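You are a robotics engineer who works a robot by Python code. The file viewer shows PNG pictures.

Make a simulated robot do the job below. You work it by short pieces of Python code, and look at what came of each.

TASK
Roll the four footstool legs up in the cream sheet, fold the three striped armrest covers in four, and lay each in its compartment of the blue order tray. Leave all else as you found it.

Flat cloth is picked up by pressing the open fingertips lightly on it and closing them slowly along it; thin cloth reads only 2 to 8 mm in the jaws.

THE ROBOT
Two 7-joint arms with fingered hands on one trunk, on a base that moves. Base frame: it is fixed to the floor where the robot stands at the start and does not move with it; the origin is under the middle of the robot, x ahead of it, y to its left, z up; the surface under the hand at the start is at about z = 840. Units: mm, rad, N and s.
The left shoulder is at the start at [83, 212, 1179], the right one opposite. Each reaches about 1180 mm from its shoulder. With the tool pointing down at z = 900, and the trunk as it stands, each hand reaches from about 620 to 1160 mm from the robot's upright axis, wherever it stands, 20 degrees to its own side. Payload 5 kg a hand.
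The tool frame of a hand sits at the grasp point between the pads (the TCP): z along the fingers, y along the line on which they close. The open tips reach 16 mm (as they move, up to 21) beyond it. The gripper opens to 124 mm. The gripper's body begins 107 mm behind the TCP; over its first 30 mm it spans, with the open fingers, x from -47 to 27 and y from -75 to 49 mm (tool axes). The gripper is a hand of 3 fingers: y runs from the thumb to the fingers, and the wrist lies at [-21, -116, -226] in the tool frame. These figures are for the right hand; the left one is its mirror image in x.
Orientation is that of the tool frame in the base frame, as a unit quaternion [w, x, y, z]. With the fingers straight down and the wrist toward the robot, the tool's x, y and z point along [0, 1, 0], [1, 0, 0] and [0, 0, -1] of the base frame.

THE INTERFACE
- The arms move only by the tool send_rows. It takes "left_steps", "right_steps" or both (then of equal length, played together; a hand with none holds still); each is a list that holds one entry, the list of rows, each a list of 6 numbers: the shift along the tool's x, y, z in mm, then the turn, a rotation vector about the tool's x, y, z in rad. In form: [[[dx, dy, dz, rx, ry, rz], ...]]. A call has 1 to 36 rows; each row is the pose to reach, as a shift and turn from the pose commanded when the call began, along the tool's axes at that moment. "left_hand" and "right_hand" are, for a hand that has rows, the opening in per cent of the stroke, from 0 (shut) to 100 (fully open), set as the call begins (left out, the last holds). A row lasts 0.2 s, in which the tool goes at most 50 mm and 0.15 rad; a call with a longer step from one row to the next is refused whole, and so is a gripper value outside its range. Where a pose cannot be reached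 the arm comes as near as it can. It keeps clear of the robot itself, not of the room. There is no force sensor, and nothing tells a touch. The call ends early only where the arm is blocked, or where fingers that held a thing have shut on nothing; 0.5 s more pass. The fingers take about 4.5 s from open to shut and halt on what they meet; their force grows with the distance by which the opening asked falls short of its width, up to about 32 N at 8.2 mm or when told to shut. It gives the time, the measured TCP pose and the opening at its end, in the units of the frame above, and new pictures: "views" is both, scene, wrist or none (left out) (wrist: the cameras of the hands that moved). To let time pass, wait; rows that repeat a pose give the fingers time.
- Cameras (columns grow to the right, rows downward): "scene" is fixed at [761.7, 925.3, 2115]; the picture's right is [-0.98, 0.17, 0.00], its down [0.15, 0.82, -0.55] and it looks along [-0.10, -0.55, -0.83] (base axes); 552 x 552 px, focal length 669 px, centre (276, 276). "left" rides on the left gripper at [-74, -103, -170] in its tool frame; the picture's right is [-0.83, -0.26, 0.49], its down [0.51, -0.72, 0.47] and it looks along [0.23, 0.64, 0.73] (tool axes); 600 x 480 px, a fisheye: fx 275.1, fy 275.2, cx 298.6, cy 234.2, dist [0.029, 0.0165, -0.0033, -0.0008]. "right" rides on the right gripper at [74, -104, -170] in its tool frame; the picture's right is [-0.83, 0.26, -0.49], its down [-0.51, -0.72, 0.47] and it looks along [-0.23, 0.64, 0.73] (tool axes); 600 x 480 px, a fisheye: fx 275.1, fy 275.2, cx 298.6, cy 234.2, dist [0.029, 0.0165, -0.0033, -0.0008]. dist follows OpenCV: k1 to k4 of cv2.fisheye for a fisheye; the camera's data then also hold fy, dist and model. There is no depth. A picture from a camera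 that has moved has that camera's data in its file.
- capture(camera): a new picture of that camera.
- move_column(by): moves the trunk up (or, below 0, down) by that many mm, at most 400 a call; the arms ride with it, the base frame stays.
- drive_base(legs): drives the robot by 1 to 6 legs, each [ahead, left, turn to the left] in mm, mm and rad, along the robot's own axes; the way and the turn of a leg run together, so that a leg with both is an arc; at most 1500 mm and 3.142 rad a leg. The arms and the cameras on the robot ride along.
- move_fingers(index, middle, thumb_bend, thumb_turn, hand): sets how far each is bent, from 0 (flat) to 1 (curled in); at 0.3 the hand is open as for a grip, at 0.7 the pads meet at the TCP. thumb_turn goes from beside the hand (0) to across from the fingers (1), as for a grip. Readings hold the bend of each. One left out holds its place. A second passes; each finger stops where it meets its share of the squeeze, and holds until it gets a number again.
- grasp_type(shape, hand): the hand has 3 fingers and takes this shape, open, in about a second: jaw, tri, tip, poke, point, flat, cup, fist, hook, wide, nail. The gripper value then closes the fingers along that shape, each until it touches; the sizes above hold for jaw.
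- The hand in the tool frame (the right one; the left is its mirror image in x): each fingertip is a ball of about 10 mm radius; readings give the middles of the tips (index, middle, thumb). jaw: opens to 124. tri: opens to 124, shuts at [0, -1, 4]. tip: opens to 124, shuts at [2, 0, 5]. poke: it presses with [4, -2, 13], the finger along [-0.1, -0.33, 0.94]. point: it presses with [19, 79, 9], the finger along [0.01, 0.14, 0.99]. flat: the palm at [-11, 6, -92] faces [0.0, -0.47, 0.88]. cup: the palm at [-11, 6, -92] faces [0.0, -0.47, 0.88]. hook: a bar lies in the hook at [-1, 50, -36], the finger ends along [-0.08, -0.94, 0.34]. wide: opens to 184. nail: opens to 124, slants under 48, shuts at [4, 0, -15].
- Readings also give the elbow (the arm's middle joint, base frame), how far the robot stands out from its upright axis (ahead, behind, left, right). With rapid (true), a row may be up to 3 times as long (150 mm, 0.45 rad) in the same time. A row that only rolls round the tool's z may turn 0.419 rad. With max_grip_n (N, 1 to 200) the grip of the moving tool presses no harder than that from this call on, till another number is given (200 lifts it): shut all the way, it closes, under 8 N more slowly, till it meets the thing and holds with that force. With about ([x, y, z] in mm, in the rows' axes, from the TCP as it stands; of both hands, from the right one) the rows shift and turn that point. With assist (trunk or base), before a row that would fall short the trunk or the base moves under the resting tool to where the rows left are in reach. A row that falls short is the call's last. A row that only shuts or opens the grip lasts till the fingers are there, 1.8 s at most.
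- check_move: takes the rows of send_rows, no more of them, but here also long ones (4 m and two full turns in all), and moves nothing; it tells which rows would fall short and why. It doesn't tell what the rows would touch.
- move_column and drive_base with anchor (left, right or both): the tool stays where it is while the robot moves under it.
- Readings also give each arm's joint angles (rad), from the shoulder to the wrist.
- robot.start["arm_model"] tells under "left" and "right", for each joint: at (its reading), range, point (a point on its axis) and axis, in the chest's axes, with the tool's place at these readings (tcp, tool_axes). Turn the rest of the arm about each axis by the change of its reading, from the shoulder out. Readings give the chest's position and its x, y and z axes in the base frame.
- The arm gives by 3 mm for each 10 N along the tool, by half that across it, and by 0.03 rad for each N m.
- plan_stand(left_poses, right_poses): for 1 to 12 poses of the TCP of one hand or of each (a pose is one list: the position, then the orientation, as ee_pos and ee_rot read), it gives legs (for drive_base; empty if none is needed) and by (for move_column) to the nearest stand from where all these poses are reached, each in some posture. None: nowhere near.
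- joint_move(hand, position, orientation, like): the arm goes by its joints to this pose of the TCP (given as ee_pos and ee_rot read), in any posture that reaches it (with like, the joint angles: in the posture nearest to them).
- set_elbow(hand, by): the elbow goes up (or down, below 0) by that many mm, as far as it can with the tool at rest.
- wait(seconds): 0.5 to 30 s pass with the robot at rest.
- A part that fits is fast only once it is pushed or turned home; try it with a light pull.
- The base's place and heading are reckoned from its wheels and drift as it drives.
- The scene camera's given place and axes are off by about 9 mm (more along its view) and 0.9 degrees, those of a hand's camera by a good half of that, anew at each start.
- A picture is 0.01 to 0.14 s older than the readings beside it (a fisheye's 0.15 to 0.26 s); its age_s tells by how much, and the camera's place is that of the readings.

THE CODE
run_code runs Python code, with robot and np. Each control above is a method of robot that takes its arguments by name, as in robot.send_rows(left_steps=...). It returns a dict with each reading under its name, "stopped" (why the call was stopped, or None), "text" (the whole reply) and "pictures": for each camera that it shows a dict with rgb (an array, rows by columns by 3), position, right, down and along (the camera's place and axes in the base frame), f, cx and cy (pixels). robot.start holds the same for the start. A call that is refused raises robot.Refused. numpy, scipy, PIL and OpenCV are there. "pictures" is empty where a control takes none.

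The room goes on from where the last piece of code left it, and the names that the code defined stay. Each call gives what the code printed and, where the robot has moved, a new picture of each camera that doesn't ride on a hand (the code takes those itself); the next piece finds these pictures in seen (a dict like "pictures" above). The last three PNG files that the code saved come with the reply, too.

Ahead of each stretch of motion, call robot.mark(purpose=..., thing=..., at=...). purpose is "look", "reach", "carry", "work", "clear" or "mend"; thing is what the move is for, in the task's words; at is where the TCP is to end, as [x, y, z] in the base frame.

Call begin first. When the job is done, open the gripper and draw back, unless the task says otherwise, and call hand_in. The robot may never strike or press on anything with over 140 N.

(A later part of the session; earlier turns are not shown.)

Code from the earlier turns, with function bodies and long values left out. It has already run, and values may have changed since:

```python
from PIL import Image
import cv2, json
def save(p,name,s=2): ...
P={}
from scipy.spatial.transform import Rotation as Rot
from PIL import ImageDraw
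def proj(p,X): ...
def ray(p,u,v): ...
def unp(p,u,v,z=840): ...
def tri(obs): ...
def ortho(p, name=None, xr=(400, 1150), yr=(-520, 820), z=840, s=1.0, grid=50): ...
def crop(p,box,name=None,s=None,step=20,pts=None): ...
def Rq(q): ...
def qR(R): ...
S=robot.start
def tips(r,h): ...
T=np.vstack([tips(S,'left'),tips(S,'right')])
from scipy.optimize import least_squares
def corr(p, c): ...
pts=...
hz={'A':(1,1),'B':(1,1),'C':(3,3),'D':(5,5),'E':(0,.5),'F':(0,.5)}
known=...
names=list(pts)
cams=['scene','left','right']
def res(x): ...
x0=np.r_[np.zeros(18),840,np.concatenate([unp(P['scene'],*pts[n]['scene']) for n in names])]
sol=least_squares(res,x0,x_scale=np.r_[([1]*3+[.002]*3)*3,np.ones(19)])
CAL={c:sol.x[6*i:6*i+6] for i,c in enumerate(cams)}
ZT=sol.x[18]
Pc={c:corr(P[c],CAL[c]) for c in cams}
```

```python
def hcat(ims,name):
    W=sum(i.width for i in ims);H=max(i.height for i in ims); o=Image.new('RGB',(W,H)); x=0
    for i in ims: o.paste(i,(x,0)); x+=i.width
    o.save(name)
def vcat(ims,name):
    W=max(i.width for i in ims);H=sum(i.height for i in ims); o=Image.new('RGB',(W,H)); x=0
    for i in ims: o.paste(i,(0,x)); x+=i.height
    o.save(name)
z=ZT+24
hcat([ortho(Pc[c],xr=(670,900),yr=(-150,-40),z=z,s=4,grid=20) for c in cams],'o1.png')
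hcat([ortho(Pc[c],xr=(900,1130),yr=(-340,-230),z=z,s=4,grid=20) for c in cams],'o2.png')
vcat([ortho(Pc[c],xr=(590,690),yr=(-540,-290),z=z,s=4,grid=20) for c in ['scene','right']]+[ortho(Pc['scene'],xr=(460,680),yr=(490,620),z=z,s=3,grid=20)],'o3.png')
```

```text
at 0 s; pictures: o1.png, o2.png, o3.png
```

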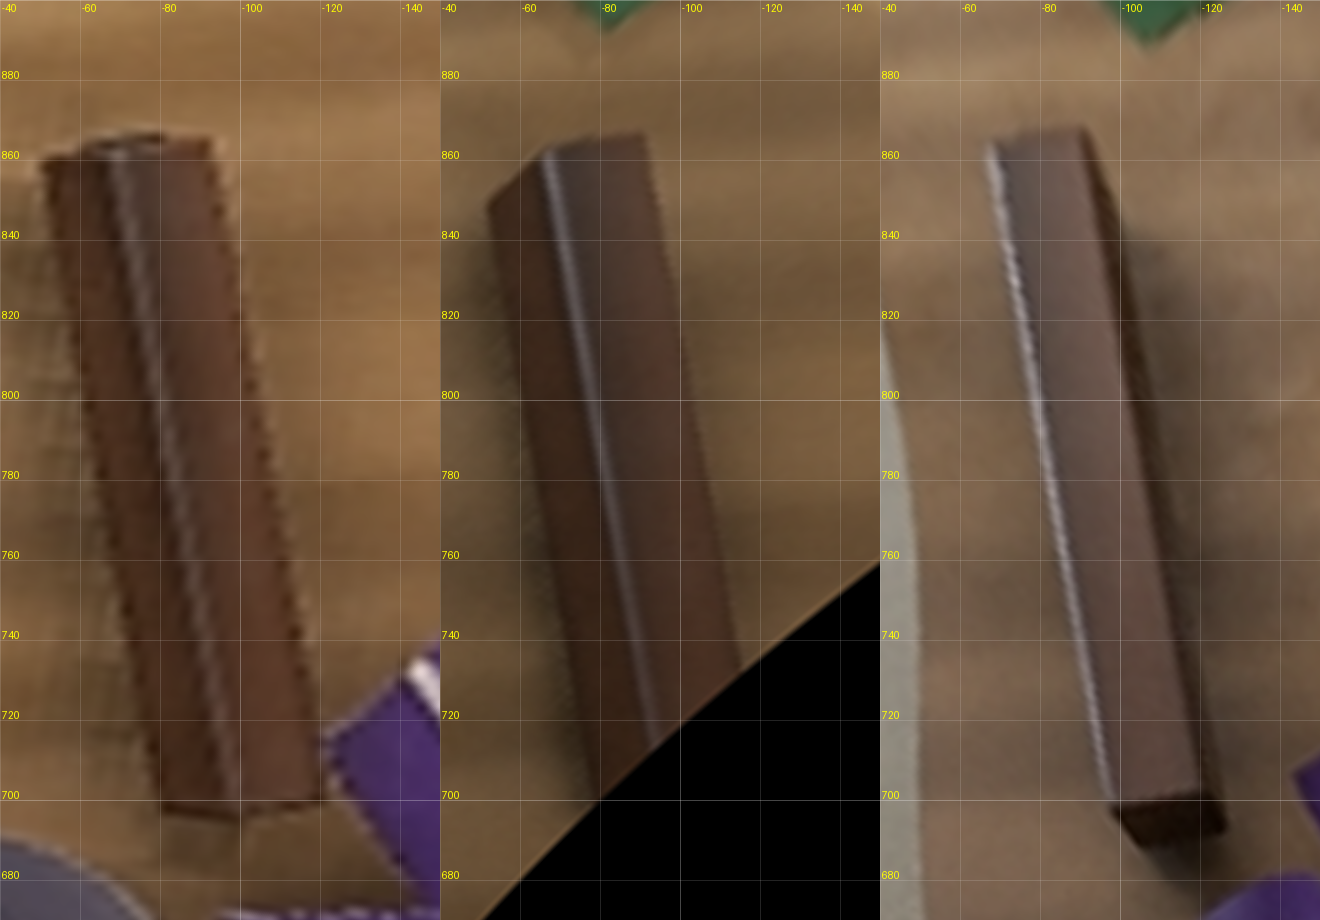

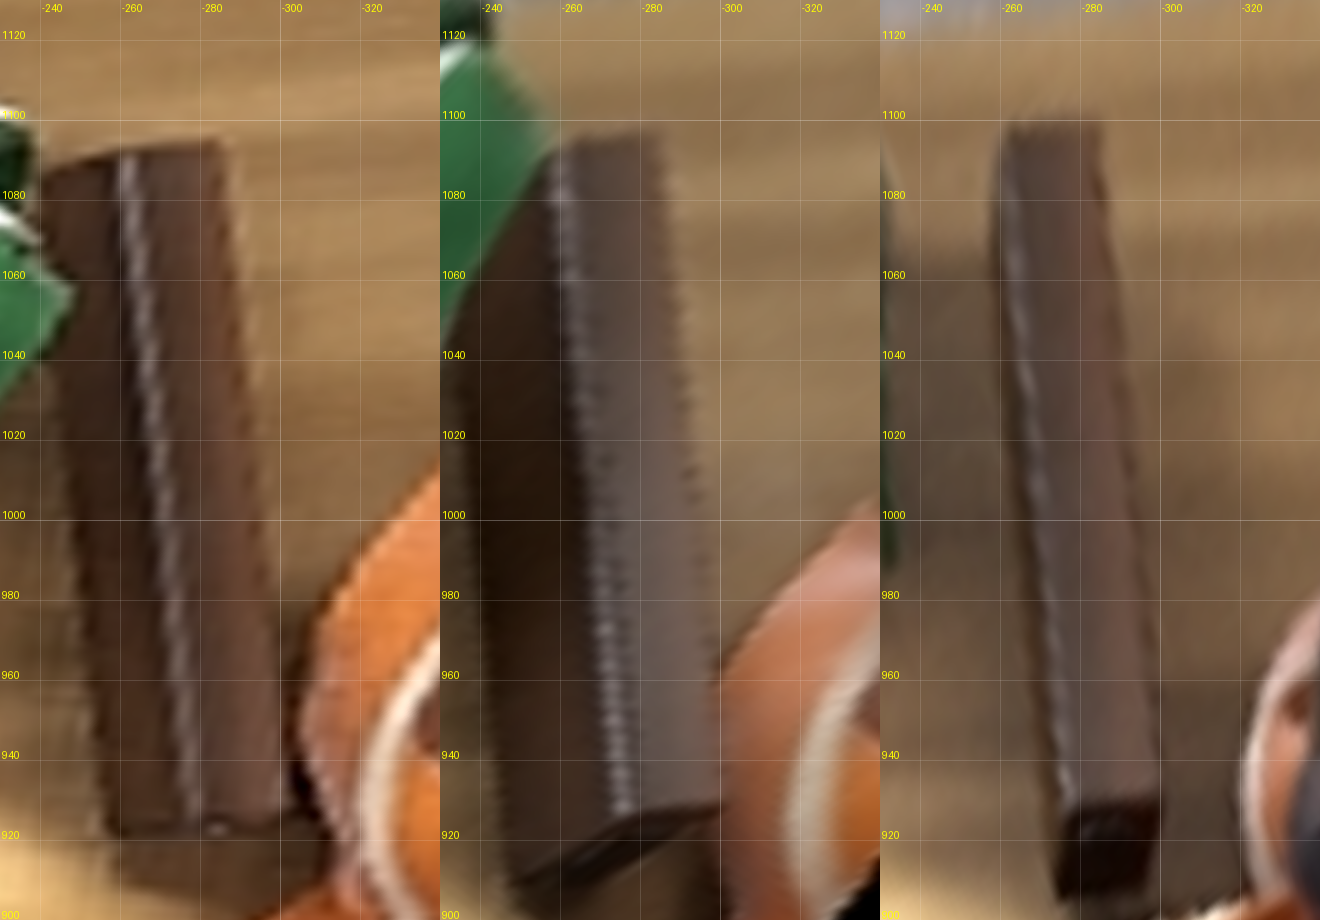

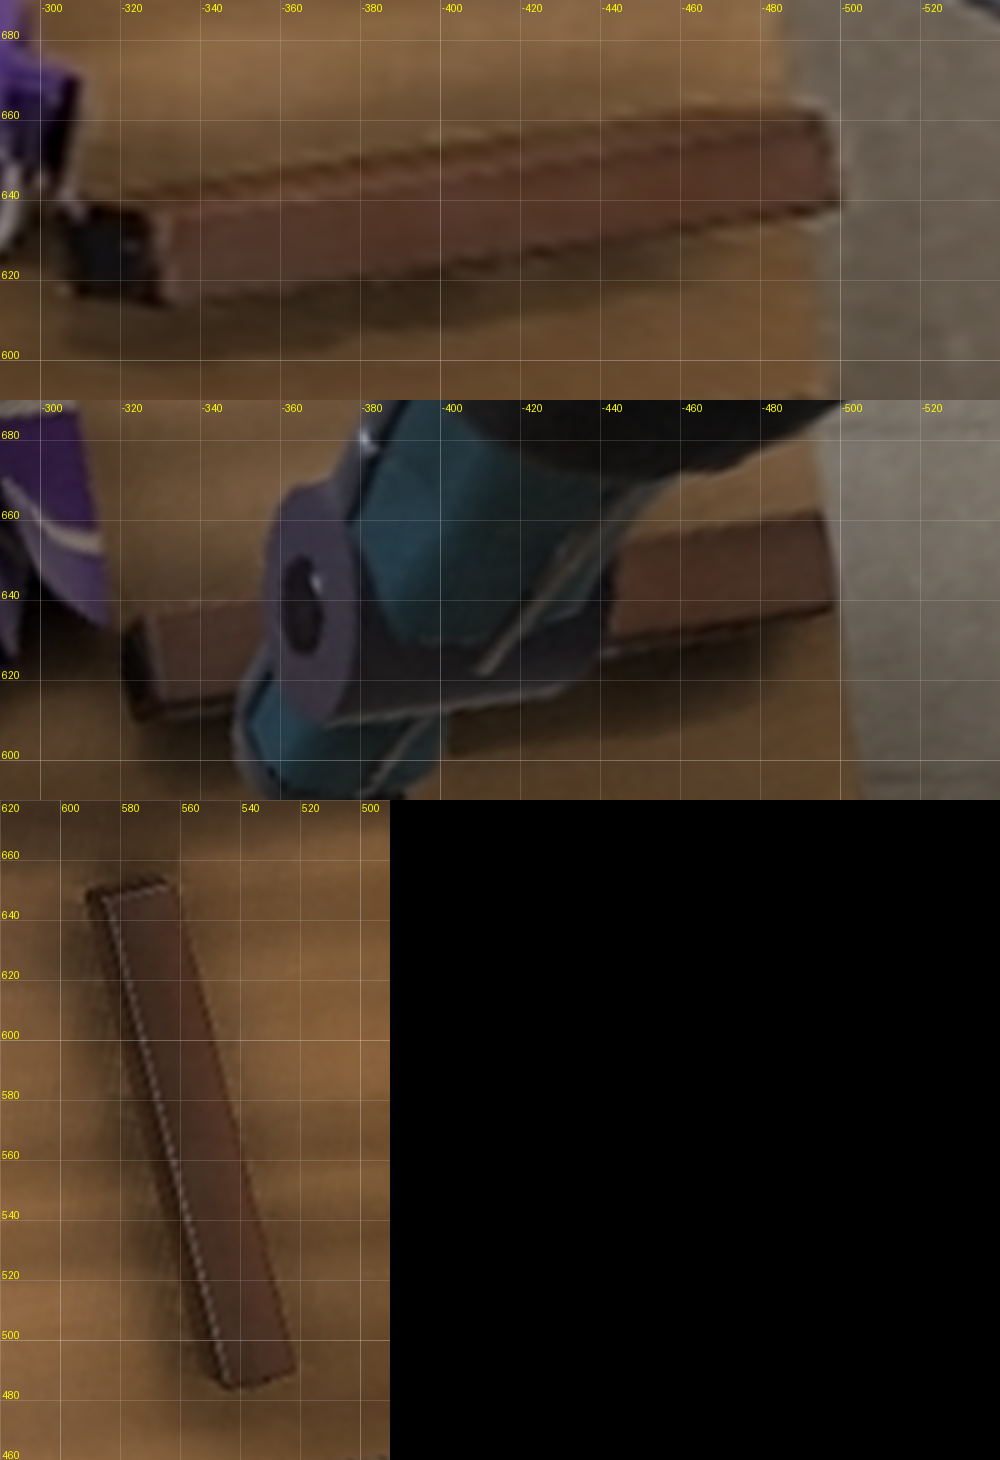

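```python
from scipy.spatial.transform import Slerp
from scipy.interpolate import PchipInterpolator
R0=Rot.from_matrix(np.array([[0,1,0],[1,0,0],[0,0,-1]]).T)
def ori(yaw=0,pitch=0,roll=0):
    # yaw about vertical (deg); pitch>0: fingers point forward (along tool y heading); roll>0: fingers point to the left
    return Rot.from_euler('z',yaw,degrees=True)*Rot.from_euler('x',roll,degrees=True)*Rot.from_euler('y',-pitch,degrees=True)*R0
LAST=dict(S)
CMD={h:(np.array(S[h+'_ee_pos'],float),Rq(S[h+'_ee_rot'])) for h in('left','right')}
def sync(h=None):
    for k in ([h] if h else ['left','right']): CMD[k]=(np.array(LAST[k+'_ee_pos'],float),Rq(LAST[k+'_ee_rot']))
def rows_from(h,poses):
    p0,r0=CMD[h]
    return [list(map(float,np.r_[r0.inv().apply(np.asarray(p)-p0),(r0.inv()*r).as_rotvec()])) for p,r in poses]
def dense(h,wps,start=None,N=400):
    p0,r0=start or CMD[h]
    Ps=[p0];Rs=[r0]
    for w in wps:
        Ps.append(np.asarray(w[0],float)); Rs.append(w[1] if w[1] is not None else Rs[-1])
    return np.array(Ps),Rs
def path(h,wps,v=45,w=0.13,n=None,start=None,times=None,ease=True):
    Ps,Rs=dense(h,wps,start)
    if times is None:
        seg=[max(np.linalg.norm(Ps[i+1]-Ps[i])/v,(Rs[i].inv()*Rs[i+1]).magnitude()/w,1e-3) for i in range(len(Ps)-1)]
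    else: seg=times
    t=np.r_[0,np.cumsum(seg)]
    f=PchipInterpolator(t,Ps) if len(Ps)>2 else (lambda s: Ps[0]+np.outer(s/t[-1],Ps[1]-Ps[0]))
    sl=Slerp(t,Rot.concatenate(Rs))
    nn=n or max(1,int(np.ceil(t[-1]+(1.5 if ease else 0))))
    while True:
        wt=np.ones(nn)
        if ease and nn>=4: wt[0]=.5;wt[-1]=.35;wt[-2]=.75
        s=np.minimum(np.cumsum(wt)/wt.sum()*t[-1],t[-1])
        pp=f(s); rr=sl(s)
        dp=np.linalg.norm(np.diff(np.vstack([Ps[0],pp]),axis=0),axis=1).max()
        al=Rot.concatenate([Rs[0]]+[rr[i] for i in range(nn)])
        dr=(al[:-1].inv()*al[1:]).magnitude().max()
        if dp<49.5 and dr<0.148: break
        nn+=1
    return [(pp[i],rr[i]) for i in range(nn)]
def show(r):
    print('t',r['time_s'],'stopped:',r['stopped'])
    for h in('left','right'):
        if h+'_ee_pos' in r:
            print(' ',h,r[h+'_ee_pos'],'err',(np.array(r[h+'_ee_pos'])-CMD[h][0]).round(1),'rot err %.3f'%(CMD[h][1].inv()*Rq(r[h+'_ee_rot'])).magnitude(),'w',r[h+'_gripper_width'],'J',np.round(r[h+'_joint angles'],2),'elb',np.round(r[h+'_elbow']))
PIC={}
def keep(r):
    LAST.update({k:v for k,v in r.items() if k!='pictures'})
    for c,p in r.get('pictures',{}).items(): PIC[c]=corr(p,CAL[c])
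def play(L=None,R=None,lh=None,rh=None,quiet=False,**kw):
    n=max(len(L or []),len(R or []))
    if L: L=L+[L[-1]]*(n-len(L))
    if R: R=R+[R[-1]]*(n-len(R))
    i=0
    while i<n:
        m=n-i if n-i<=36 else min(36,(n-i+1)//2)
        a=dict(kw)
        if L: a['left_steps']=[rows_from('left',L[i:i+m])]
        if R: a['right_steps']=[rows_from('right',R[i:i+m])]
        if i==0:
            if lh is not None: a['left_hand']=float(lh)
            if rh is not None: a['right_hand']=float(rh)
        r=robot.send_rows(**a); keep(r)
        if L: CMD['left']=L[i+m-1]
        if R: CMD['right']=R[i+m-1]
        i+=m
        if r['stopped']:
            print(r['text']); show(r)
            if L: sync('left')
            if R: sync('right')
            raise RuntimeError('stopped: '+str(r['stopped']))
    if not quiet: show(r)
    return r
def both(lw,rw,**k):
    n=max(len(path('left',lw,**k)),len(path('right',rw,**k)))
    while True:
        L=path('left',lw,n=n,**k);R=path('right',rw,n=n,**k)
        if len(L)==len(R): return L,R
        n=max(len(L),len(R))
def hold(h,n): return [CMD[h]]*n
def pct(mm): return float(np.clip(mm/124*100,0,100))
def chk(L=None,R=None):
    a={}
    if L: a['left_steps']=[rows_from('left',L)]
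    if R: a['right_steps']=[rows_from('right',R)]
    r=robot.check_move(**a); print(r['text'][:900]); return r
def snap(*cs):
    for c in cs or cams:
        r=robot.capture(camera=c); PIC[c]=corr(r['pictures'][c],CAL[c])
r=chk(L=[([568,554,950],ori(-76)),([568,554,856],ori(-76)),([568,554,980],ori(-76)),([800,120,980],ori(6.5)),([800,120,856],ori(6.5))])
print({k:v for k,v in r.items() if k!='text'})
chk(R=[([637,-412,950],ori(8.4)),([637,-412,856],ori(8.4)),([637,-412,980],ori(8.4)),([800,120,980],ori(6.5)),([800,120,856],ori(6.5))][:3])
chk(R=[([1011,-280,950],ori(95)),([1011,-280,856],ori(95)),([782,-140,950],ori(100)),([782,-140,856],ori(100))])
chk(L=[([545,215,950],ori(6.5)),([545,215,850],ori(6.5))])
chk(R=[([575,-35,950],ori(6.5)),([575,-35,850],ori(6.5))])
chk(L=[([985,500,1000],ori(7.4)),([985,500,860],ori(7.4))])
```

```text
every row is in reach
left fingertips at the last pose, as now bent (base frame): [[871.0, 119.0, 852.0], [869.0, 144.0, 851.0], [728.0, 112.0, 854.0]]
{'stopped': None, 'every row is in reach': '', 'left fingertips at the last pose, as now bent (base frame)': [[871.0, 119.0, 852.0], [869.0, 144.0, 851.0], [728.0, 112.0, 854.0]], 'pictures': {}}
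every row is in reach
right fingertips at the last pose, as now bent (base frame): [[706.0, -393.0, 976.0], [711.0, -417.0, 975.0], [566.0, -423.0, 978.0]]
right hand would fall short: row 1, 2, 3, 4 (row 1: joint 7 at its end (1 is at the shoulder); short by 248.0 mm and 1.1 rad; another posture of the arm reaches the last pose; with assist the robot looks for a place from which the rows are in reach)
right fingertips at the last pose, as now bent (base frame): [[761.0, -72.0, 852.0], [786.0, -67.0, 851.0], [795.0, -211.0, 854.0]]
left hand would fall short: row 1, 2 (row 1: joint 4 at its end (1 is at the shoulder); short by 10.0 mm and 0.0 rad; another posture of the arm reaches the last pose; with assist the robot looks for a place from which the rows are in reach)
left fingertips at the last pose, as now bent (base frame): [[616.0, 214.0, 847.0], [614.0, 239.0, 846.0], [473.0, 207.0, 849.0]]
every row is in reach
right fingertips at the last pose, as now bent (base frame): [[645.0, -18.0, 846.0], [649.0, -43.0, 845.0], [504.0, -43.0, 848.0]]
every row is in reach
left fingertips at the last pose, as now bent (base frame): [[1056.0, 501.0, 856.0], [1054.0, 526.0, 855.0], [913.0, 491.0, 858.0]]
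at 0 s; pictures: scene
```

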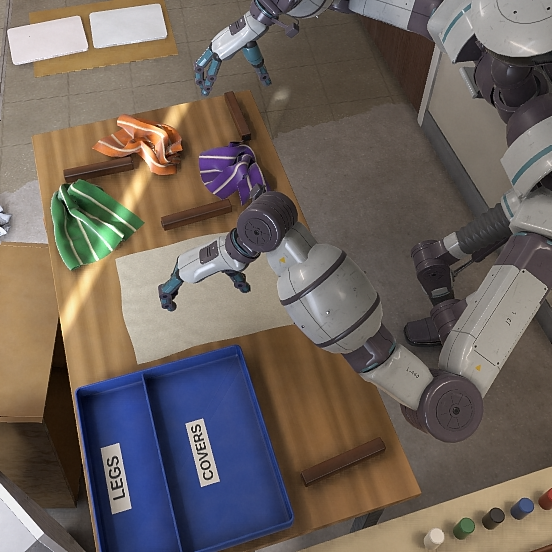

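```python
AM=S['arm_model']
def rv(a,t):
    K=np.array([[0,-a[2],a[1]],[a[2],0,-a[0]],[-a[1],a[0],0]]); return np.eye(3)+np.sin(t)*K+(1-np.cos(t))*K@K
def fk(h,q,st=None):
    st=st or LAST; m=AM[h]; C=np.array(st['chest axes']).T; Rr=C.copy(); t=np.array(st['chest position'],float); ax=[];pt=[]
    for i in range(7):
        a=np.array(m['axis'][i]);a/=np.linalg.norm(a); p=np.array(m['point'][i])
        ax.append(Rr@a); pt.append(Rr@p+t)
        Ri=rv(a,q[i]-m['at'][i]); t=t+Rr@(p-Ri@p); Rr=Rr@Ri
    return Rr@np.array(m['tcp'])+t,Rot.from_matrix(Rr@np.array(m['tool_axes']).T),np.array(ax),np.array(pt)
def ik(h,p,R,q0,st=None,it=60,center=0.0):
    q=np.array(q0,float); rg=np.array(AM[h]['range']); lo=rg[:,0]+.03; hi=rg[:,1]-.03
    for k in range(it):
        x,r,ax,pt=fk(h,q,st); e=np.r_[(np.array(p)-x)/300,(R*r.inv()).as_rotvec()]
        if np.linalg.norm(e)<1e-3: break
        e*=min(1,.3/np.linalg.norm(e))
        J=np.vstack([np.cross(ax,x-pt).T/300,ax.T]); W=np.ones(7)
        for _ in range(3):
            Jw=J*W; dq=W*(Jw.T@np.linalg.solve(Jw@Jw.T+1e-3*np.eye(6),e))
            bad=((q+dq<lo)|(q+dq>hi))&(W>0)
            if not bad.any(): break
            W[bad]=0
        q=np.clip(q+dq,lo,hi)
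    x,r,ax,pt=fk(h,q,st)
    return q,np.linalg.norm(np.array(p)-x),(R*r.inv()).magnitude(),pt
qa=np.array(S['right_joint angles']); qb=qa.copy(); qb[4]+=np.pi; qb[5]*=-1; qb[6]+=np.pi
print(fk('right',qa)[0],fk('right',qb)[0])
for pos in [(1011,-280,856),(782,-120,856),(800,120,870),(640,-410,856)]:
  for nm,q0 in(('cur',qa),('flip',qb)):
    out=[]
    for sgn in (1,-1):
        q=ik('right',pos,ori(0),q0)[0]; last=0
        for yw in range(0,181,10):
            q,e,er,_=ik('right',pos,ori(sgn*yw),q)
            if e>2 or er>.02: break
            last=sgn*yw
        out.append(last)
    print(pos,nm,out, ik('right',pos,ori(0),q0)[0].round(2))
for yw in (-85,-80):
    chk(R=[([1011,-280,950],ori(yw)),([1011,-280,856],ori(yw)),([782,-140,950],ori(yw)),([782,-140,856],ori(yw))])
```

```text
[ 649.44353124 -285.9908926  1068.08280311] [ 649.43361242 -285.88323463 1068.05301099]
(1011, -280, 856) cur [10, -90] [ 1.64  0.51 -0.8   1.09 -2.41  1.19 -2.77]
(1011, -280, 856) flip [60, -90] [ 1.64  0.51 -0.8   1.09  0.73 -1.19  0.37]
(782, -120, 856) cur [40, -180] [ 1.43  0.64 -0.89  1.9  -2.56  1.54 -2.24]
(782, -120, 856) flip [180, -110] [ 1.43  0.64 -0.89  1.9   0.58 -1.54  0.9 ]
(800, 120, 870) cur [50, -180] [ 1.6   0.21 -1.09  1.64 -2.68  1.64 -2.07]
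(800, 120, 870) flip [180, -110] [ 1.6   0.22 -1.09  1.64  0.46 -1.64  1.07]
(640, -410, 856) cur [20, -180] [ 0.95  1.37 -0.53  2.15 -2.22  1.08 -2.37]
(640, -410, 856) flip [180, -120] [ 0.95  1.37 -0.53  2.15  0.92 -1.08  0.78]
every row is in reach
right fingertips at the last pose, as now bent (base frame): [[798.0, -210.0, 852.0], [773.0, -213.0, 851.0], [776.0, -69.0, 854.0]]
every row is in reach
right fingertips at the last pose, as now bent (base frame): [[804.0, -209.0, 852.0], [779.0, -214.0, 851.0], [770.0, -69.0, 854.0]]
at 0 s; pictures: scene
```

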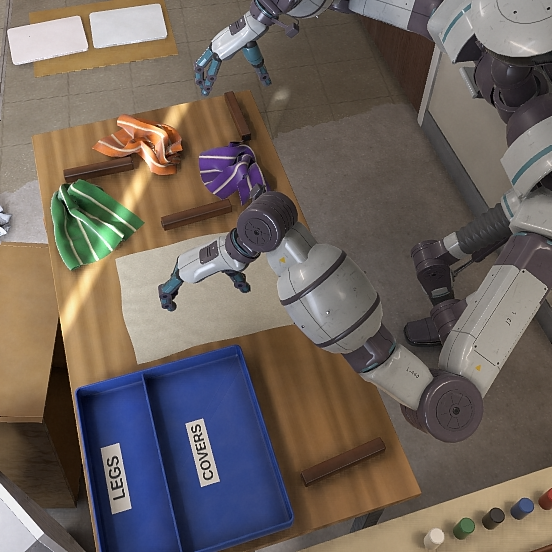

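```python
L4=np.array([568.5,554]);L3=np.array([637.5,-412]);L1=np.array([782,-94]);L2=np.array([1011,-280])
robot.mark(purpose='reach',thing='footstool legs',at=[568.5,554,864])
L,R=both([([*L4,935],ori(-76.2))],[([*L3,935],ori(8.4))])
chk(L,R)
r=play(L,R,lh=pct(60),rh=pct(60),views='both')
print(r['text'])
snap('left','right')
hcat([ortho(PIC['left'],xr=(460,680),yr=(480,630),z=ZT+25,s=4,grid=20)],'o1.png')
hcat([ortho(PIC['right'],xr=(560,720),yr=(-540,-290),z=ZT+25,s=4,grid=20)],'o2.png')
hcat([Image.fromarray(PIC[c]['rgb']) for c in('left','right')],'o3.png')
```

```text
every row is in reach
left fingertips at the last pose, as now bent (base frame): [[576.0, 483.0, 932.0], [601.0, 488.0, 930.0], [551.0, 624.0, 934.0]]
right fingertips at the last pose, as now bent (base frame): [[706.0, -393.0, 931.0], [711.0, -417.0, 930.0], [566.0, -423.0, 933.0]]
t 3.1 stopped: None
  left [568.0, 554.4, 936.4] err [-0.5  0.4  1.4] rot err 0.003 w 60.3 J [ 0.68  1.57 -0.17  1.69  2.18 -1.32 -1.3 ] elb [ 119.  690. 1178.]
  right [637.2, -411.9, 934.9] err [-0.3  0.1 -0.1] rot err 0.005 w 60.3 J [ 1.06  1.43 -0.49  2.15 -1.99  1.1  -2.58] elb [ 151. -683. 1123.]
time_s: 3.1
left_ee_pos: [568.0, 554.4, 936.4]
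left_ee_rot: [-0.001, 0.993, 0.12, 0.001]
left_gripper_width: 60.3
left_shape: jaw
left_bend: [0.51, 0.51, 0.5, 1.0]
left_fingertips: [[-9.2, 39.2, 4.6], [14.0, 40.7, 4.7], [-0.8, -41.0, 3.4]]
left_joint angles: [0.677, 1.573, -0.168, 1.693, 2.183, -1.325, -1.299]
left_elbow: [119.0, 690.0, 1178.0]
right_ee_pos: [637.2, -411.9, 934.9]
right_ee_rot: [0.002, 0.655, 0.756, 0.0]
right_gripper_width: 60.3
right_shape: jaw
right_bend: [0.51, 0.51, 0.5, 1.0]
right_fingertips: [[8.2, 39.4, 5.0], [-14.3, 40.8, 5.1], [-0.3, -41.7, 3.1]]
right_joint angles: [1.059, 1.433, -0.487, 2.15, -1.99, 1.098, -2.578]
right_elbow: [151.2, -683.1, 1122.8]
left joints allow a turn about the tool's z of: [2.094, -1.571]
right joints allow a turn about the tool's z of: [5.76, -0.175]
trunk travel left (down, up): [-373.0, 190.0]
robot x, y, heading: [0.9, 1.2, -0.002]
stands out: [720.0, 280.0, 800.0, 770.0]
chest position: [65.7, -0.1, 1189.7]
chest axes: [[0.8544, 0.0001, -0.5196], [-0.0001, 1.0, 0.0001], [0.5196, 0.0, 0.8544]]
at 3 s; pictures: scene, o1.png, o2.png, o3.png
```

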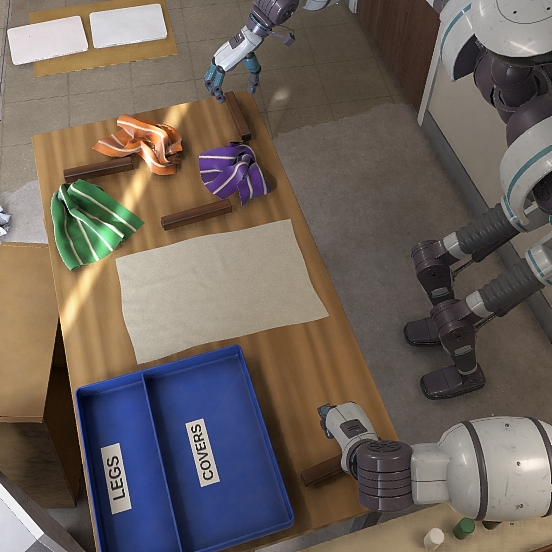

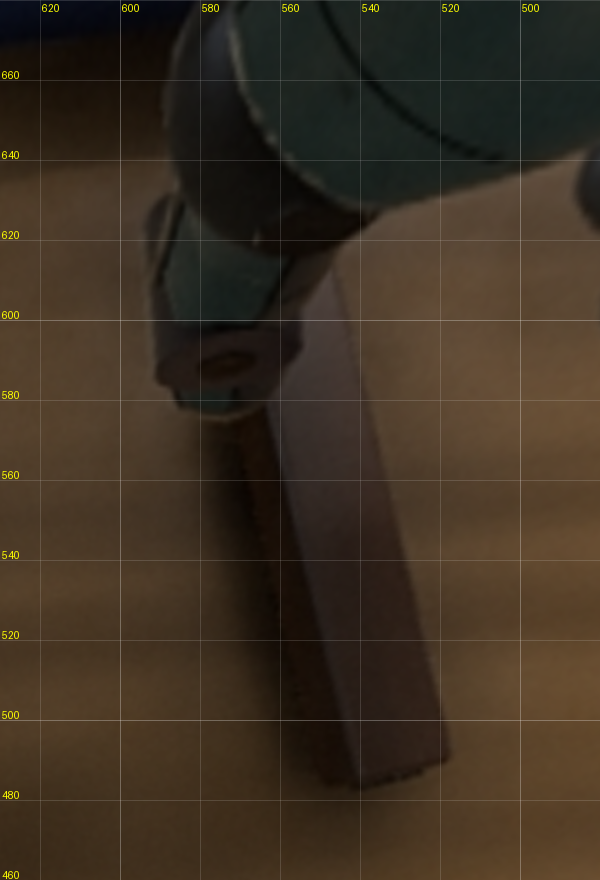

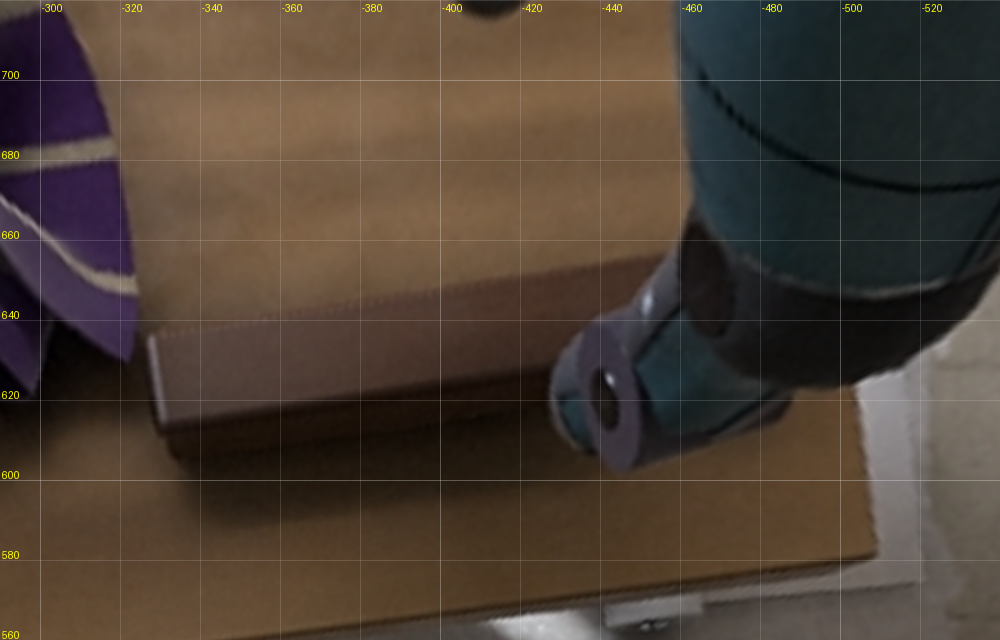

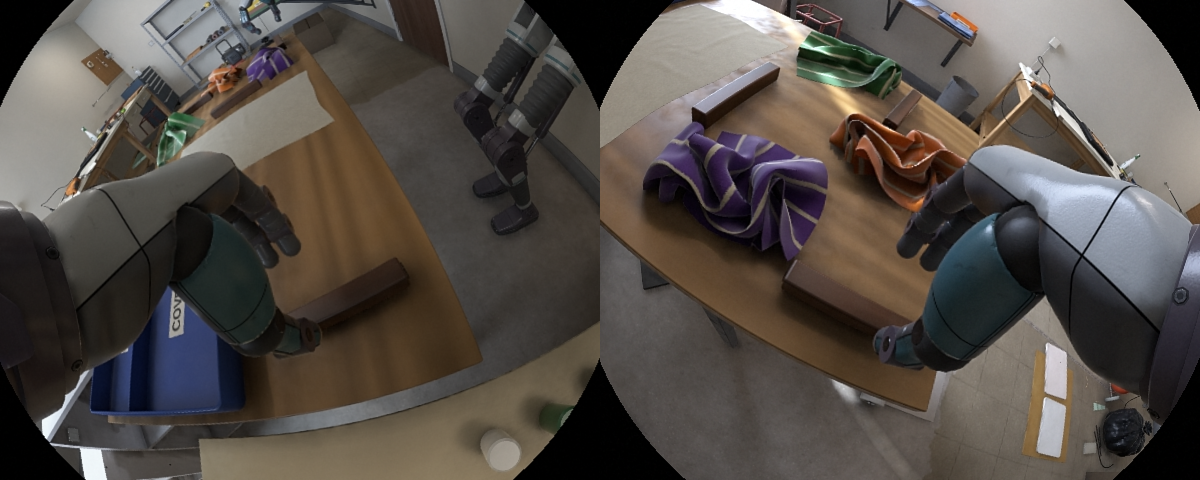

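```python
ARCH={'start':dict(Pc),'legs1':dict(PIC)}
L4=np.array([568.5,550.5])
L,R=both([([*L4,861],None)],[([*L3,861],None)],v=30)
r=play(L,R,lh=pct(48),rh=pct(48))
r=play(hold('left',1),hold('right',1),lh=0,rh=0,max_grip_n=15,views='wrist')
print(r['left_fingertips'],r['right_fingertips'])
hcat([Image.fromarray(PIC[c]['rgb']) for c in('left','right')],'o3.png')
ortho(PIC['scene'],'o1.png',xr=(480,1020),yr=(-160,320),z=ZT,s=2,grid=20)
```

```text
t 4.4 stopped: None
  left [568.0, 550.7, 861.3] err [-0.5  0.2  0.3] rot err 0.003 w 46.2 J [ 0.64  1.5  -0.21  1.68  2.11 -1.26 -1.34] elb [ 122.  688. 1139.]
  right [637.8, -412.2, 861.1] err [ 0.3 -0.2  0.1] rot err 0.007 w 46.6 J [ 0.96  1.41 -0.54  2.13 -2.11  0.98 -2.54] elb [ 148. -681. 1106.]
t 6.3 stopped: None
  left [568.0, 550.6, 861.4] err [-0.5  0.1  0.4] rot err 0.002 w 20.7 J [ 0.64  1.5  -0.21  1.68  2.11 -1.26 -1.34] elb [ 122.  688. 1140.]
  right [637.7, -412.2, 860.9] err [ 0.2 -0.2 -0.1] rot err 0.007 w 20.7 J [ 0.96  1.41 -0.54  2.13 -2.11  0.98 -2.54] elb [ 148. -681. 1106.]
[[-9.3, 17.7, 5.2], [15.6, 19.4, 4.5], [-0.7, -22.0, 3.1]] [[9.6, 18.7, 5.1], [-15.8, 20.3, 5.4], [0.5, -21.9, 3.4]]
at 6 s; pictures: scene, o3.png, o1.png
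```

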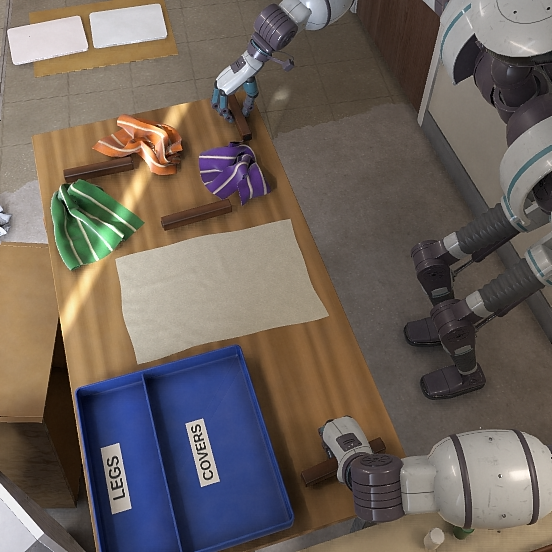

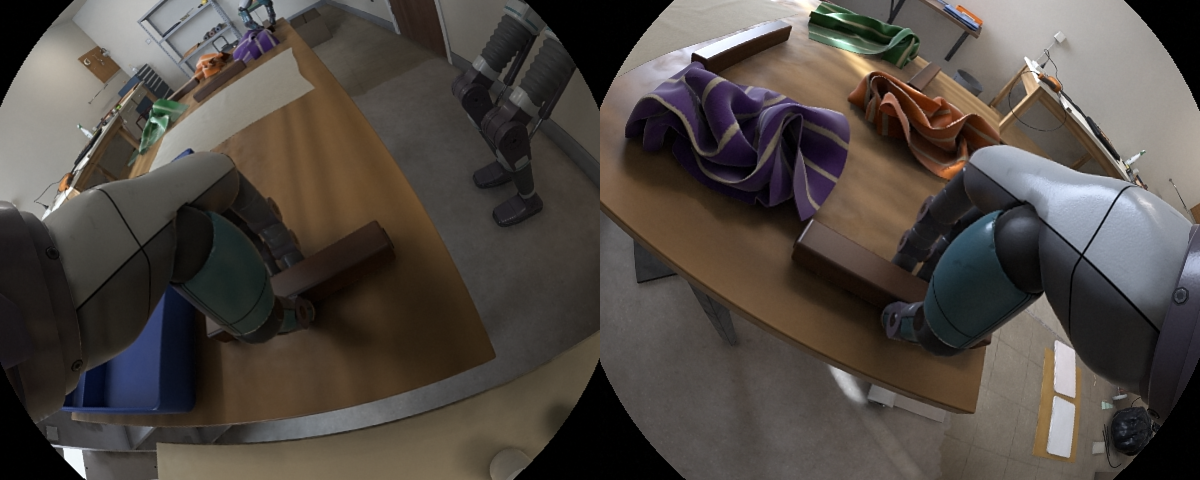

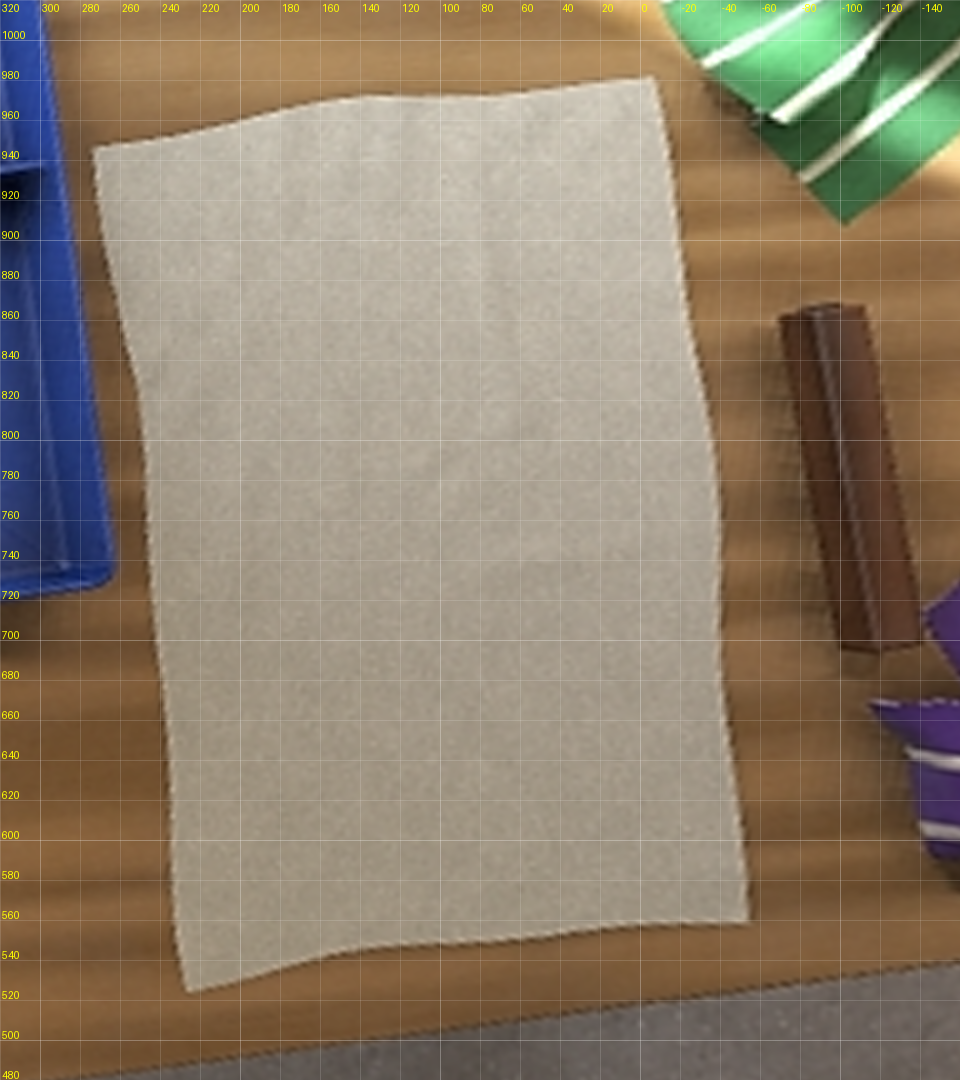

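```python
ARCH['legs2']=dict(PIC)
YS=6.4
U=np.array([np.cos(np.radians(YS)),np.sin(np.radians(YS)),0]);V=np.array([-U[1],U[0],0]);Z=np.array([0,0,1.])
C0=np.array([805.,113.,0])
def sp(u,v,z): return C0+u*U+v*V+z*Z
robot.mark(purpose='carry',thing='footstool leg',at=list(sp(28,0,863)))
L=path('left',[([570,545,915],None),([620,430,960],ori(-55)),(sp(20,30,945),ori(YS-3)),(sp(28,0,900),ori(YS))])
L+=path('left',[(sp(28,0,863),None)],start=L[-1],v=16)
R=path('right',[([638,-412,930],None),([690,-260,975],ori(YS))],n=len(L)-4)
chk(L,R+[R[-1]]*(len(L)-len(R)))
r=play(L,R,views='wrist')
hcat([Image.fromarray(PIC[c]['rgb']) for c in('left','right')],'o3.png')
ortho(PIC['left'],'o1.png',xr=(740,920),yr=(0,240),z=ZT+25,s=4,grid=20)
```

```text
every row is in reach
left fingertips at the last pose, as now bent (base frame): [[852.0, 109.0, 858.0], [850.0, 134.0, 858.0], [811.0, 114.0, 860.0]]
right fingertips at the last pose, as now bent (base frame): [[708.0, -249.0, 970.0], [712.0, -274.0, 970.0], [668.0, -263.0, 972.0]]
t 10.6 stopped: None
  left [832.4, 116.5, 862.6] err [-0.4  0.4 -0.4] rot err 0.002 w 20.4 J [ 1.44  0.52 -0.83  1.75  0.49 -1.59  0.89] elb [432. 428. 932.]
  right [690.3, -260.0, 975.1] err [0.3 0.  0.1] rot err 0.002 w 20.4 J [ 1.39  0.98 -0.62  2.15 -2.21  1.56 -2.42] elb [ 315. -596. 1012.]
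at 11 s; pictures: scene, o3.png, o1.png
```

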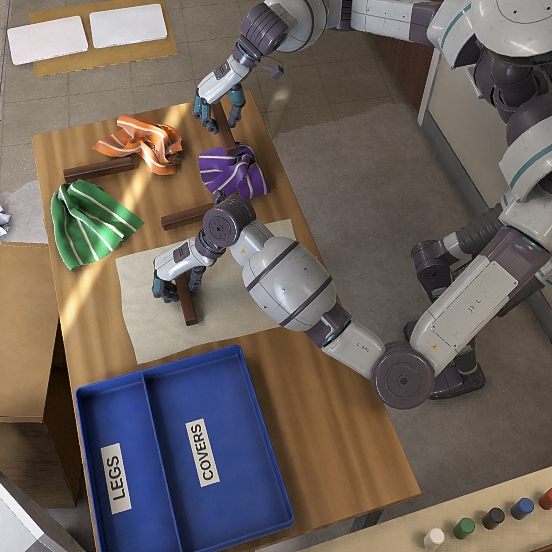

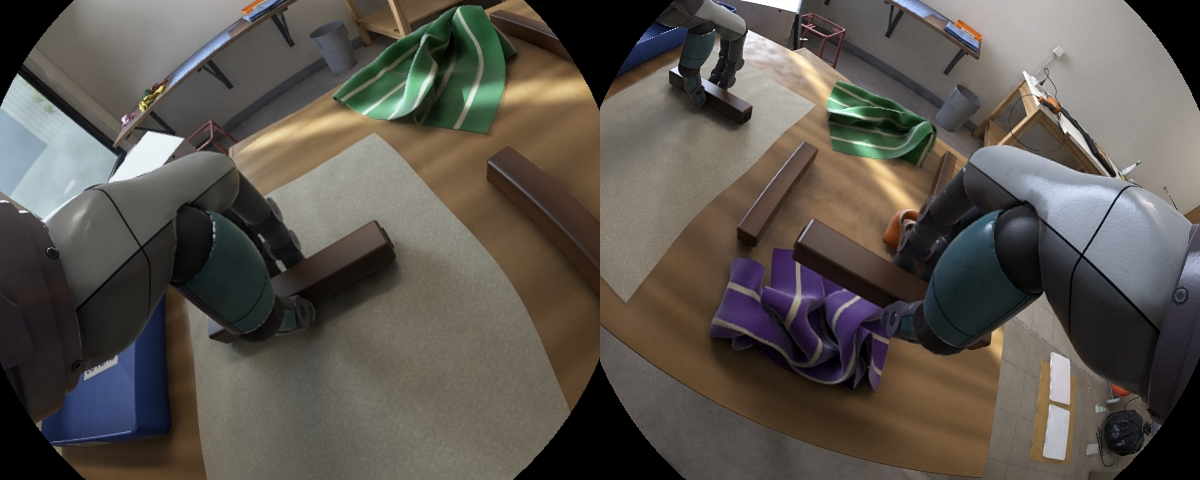

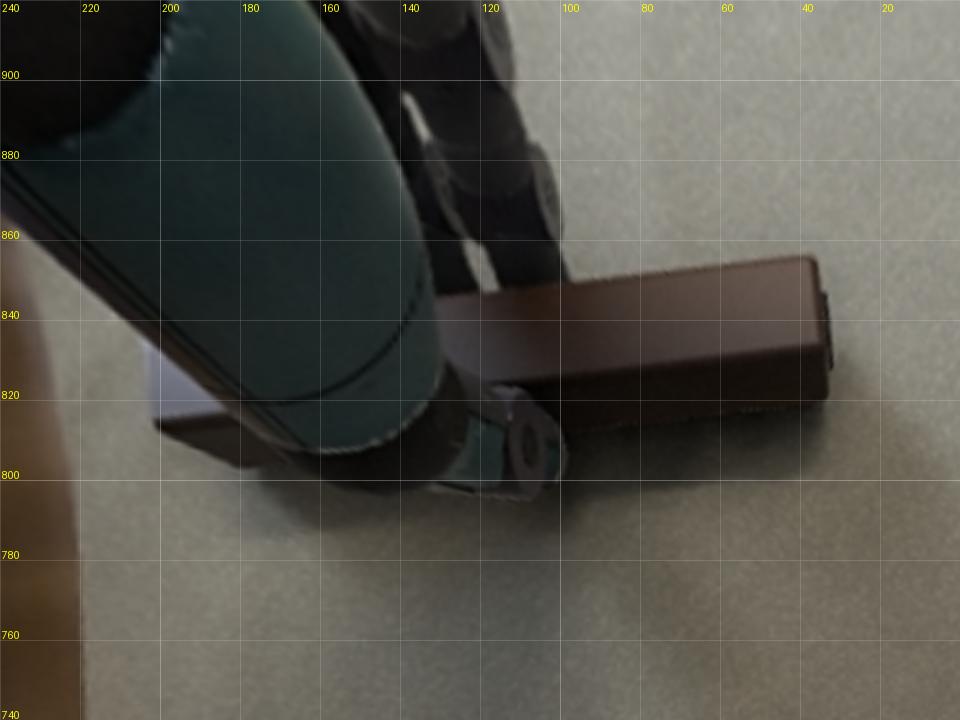

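```python
robot.mark(purpose='clear',thing='footstool leg',at=[800,450,1030])
play(L=hold('left',3),lh=pct(42),quiet=True)
robot.mark(purpose='carry',thing='footstool leg',at=list(sp(-28,2,863)))
L=path('left',[(sp(28,0,915),None),([820,280,1000],None),([800,450,1030],None)])
R=path('right',[(sp(-35,-170,965),None),(sp(-28,-15,925),None),(sp(-28,2,893),None)],n=len(L)+3)
R+=path('right',[(sp(-28,2,863),None)],start=R[-1],v=14)
chk(L+[L[-1]]*(len(R)-len(L)),R)
r=play(L,R,views='wrist')
hcat([Image.fromarray(PIC[c]['rgb']) for c in('left','right')],'o3.png')
ortho(PIC['right'],'o1.png',xr=(720,900),yr=(0,240),z=ZT+25,s=4,grid=20)
```

```text
every row is in reach
left fingertips at the last pose, as now bent (base frame): [[831.0, 445.0, 1025.0], [829.0, 469.0, 1025.0], [768.0, 447.0, 1026.0]]
right fingertips at the last pose, as now bent (base frame): [[796.0, 122.0, 858.0], [798.0, 98.0, 858.0], [756.0, 109.0, 860.0]]
t 16.6 stopped: None
  left [800.0, 449.9, 1030.1] err [ 0.  -0.1  0.1] rot err 0.003 w 40.7 J [ 1.47  0.98 -0.48  1.73  0.92 -1.56  0.48] elb [ 325.  599. 1033.]
  right [777.4, 111.9, 863.1] err [0.4 0.  0.1] rot err 0.004 w 20.7 J [ 1.63  0.29 -1.16  1.72 -2.6   1.57 -2.09] elb [ 503. -318.  973.]
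at 17 s; pictures: scene, o3.png, o1.png
```

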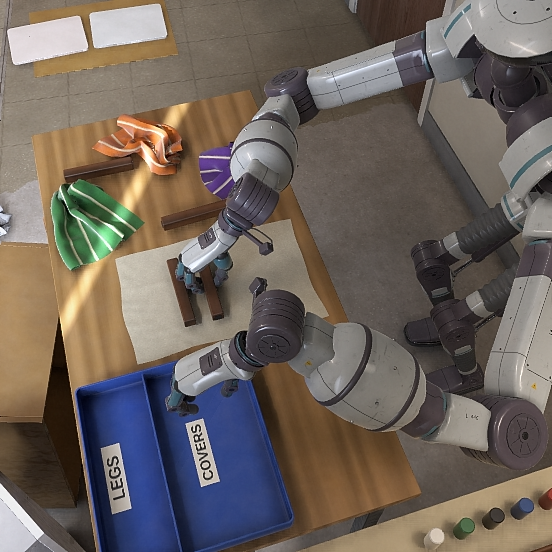

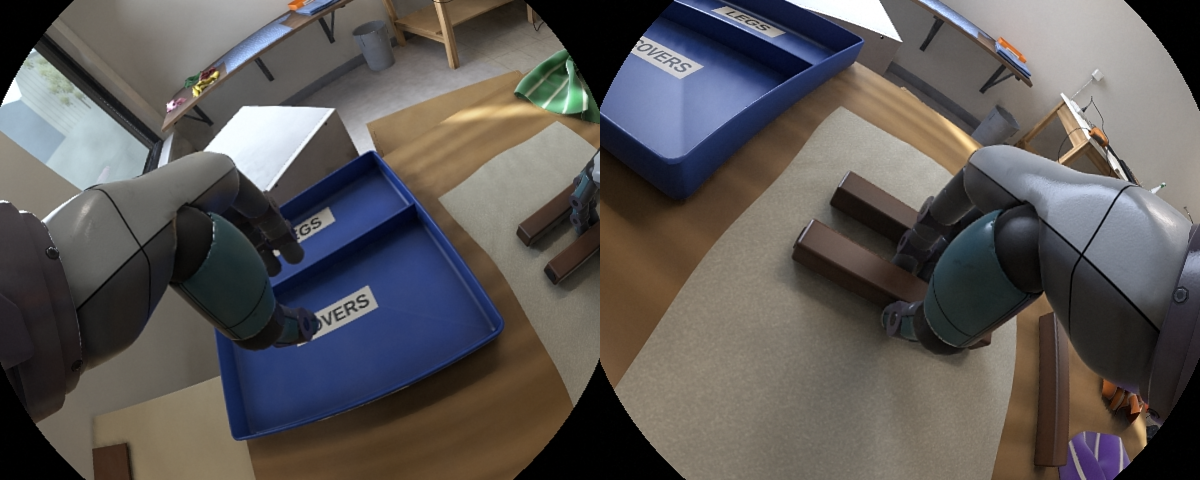

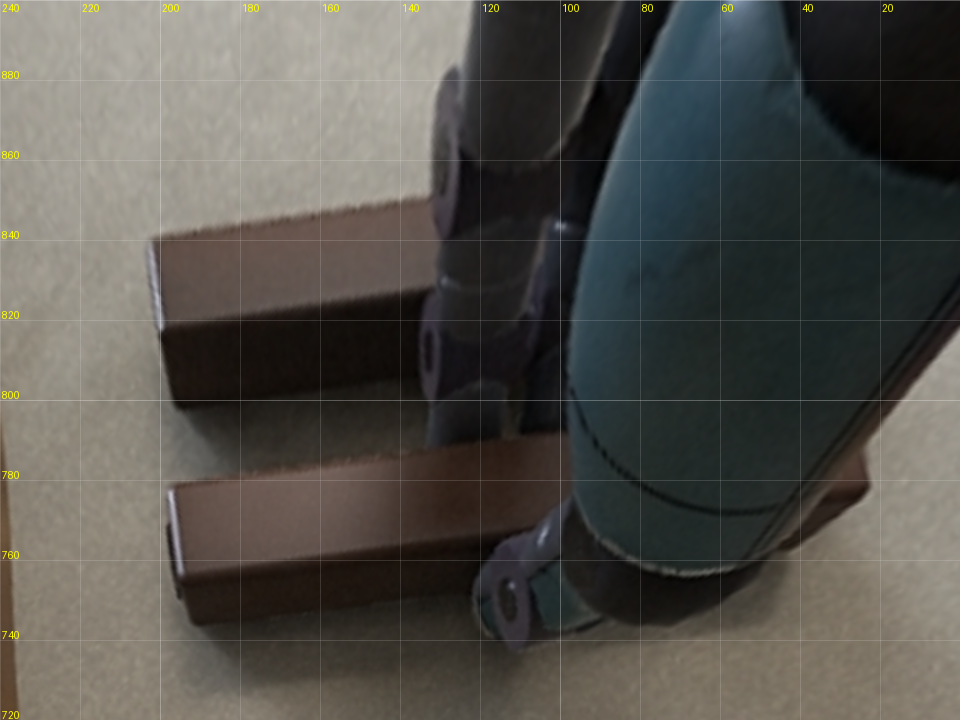

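```python
robot.mark(purpose='work',thing='footstool legs',at=list(sp(2,2,864)))
R=hold('right',3)+path('right',[(sp(-28,2,885),None),(sp(-24,2,900),None),(sp(2,2,902),None)],n=9)
r=play(R=R,rh=pct(104))
if r['right_gripper_width']>96:
    r=play(R=path('right',[(sp(2,2,864),None)],v=20))
    r=play(R=hold('right',6),rh=pct(40),max_grip_n=10,views='wrist')
    r=play(R=hold('right',1),views='wrist')
snap('left')
hcat([Image.fromarray(PIC[c]['rgb']) for c in('left','right')],'o3.png')
ortho(PIC['right'],'o1.png',xr=(720,900),yr=(0,240),z=ZT+25,s=4,grid=20)
```

```text
t 21.3 stopped: None
  left [799.8, 450.0, 1030.2] err [-0.2  0.   0.2] rot err 0.003 w 40.7 J [ 1.47  0.98 -0.48  1.73  0.92 -1.56  0.48] elb [ 325.  599. 1033.]
  right [807.6, 114.6, 902.1] err [ 0.8 -0.6  0.1] rot err 0.004 w 105.1 J [ 1.7   0.26 -1.14  1.64 -2.54  1.57 -2.13] elb [ 519. -306. 1002.]
t 22.6 stopped: None
  left [797.7, 450.0, 1031.2] err [-2.3  0.   1.2] rot err 0.006 w 40.7 J [ 1.46  0.98 -0.48  1.73  0.92 -1.56  0.48] elb [ 325.  600. 1033.]
  right [808.9, 115.2, 878.7] err [ 2.1 -0.  14.7] rot err 0.064 w 105.8 J [ 1.66  0.28 -1.17  1.66 -2.63  1.52 -2.1 ] elb [ 511. -311.  986.]
t 26.3 stopped: None
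  left [799.7, 450.0, 1030.6] err [-0.3  0.   0.6] rot err 0.003 w 40.7 J [ 1.47  0.98 -0.48  1.73  0.92 -1.56  0.48] elb [ 325.  599. 1033.]
  right [807.2, 114.3, 865.2] err [ 0.4 -0.9  1.2] rot err 0.008 w 42.5 J [ 1.66  0.27 -1.16  1.63 -2.58  1.52 -2.12] elb [ 510. -308.  983.]
t 26.6 stopped: None
  left [799.7, 450.1, 1030.5] err [-0.3  0.1  0.5] rot err 0.003 w 40.7 J [ 1.47  0.98 -0.48  1.73  0.92 -1.56  0.48] elb [ 325.  600. 1033.]
  right [807.1, 114.4, 864.9] err [ 0.3 -0.8  0.9] rot err 0.006 w 42.5 J [ 1.66  0.27 -1.16  1.63 -2.58  1.52 -2.12] elb [ 510. -308.  983.]
at 27 s; pictures: scene, o3.png, o1.png
```

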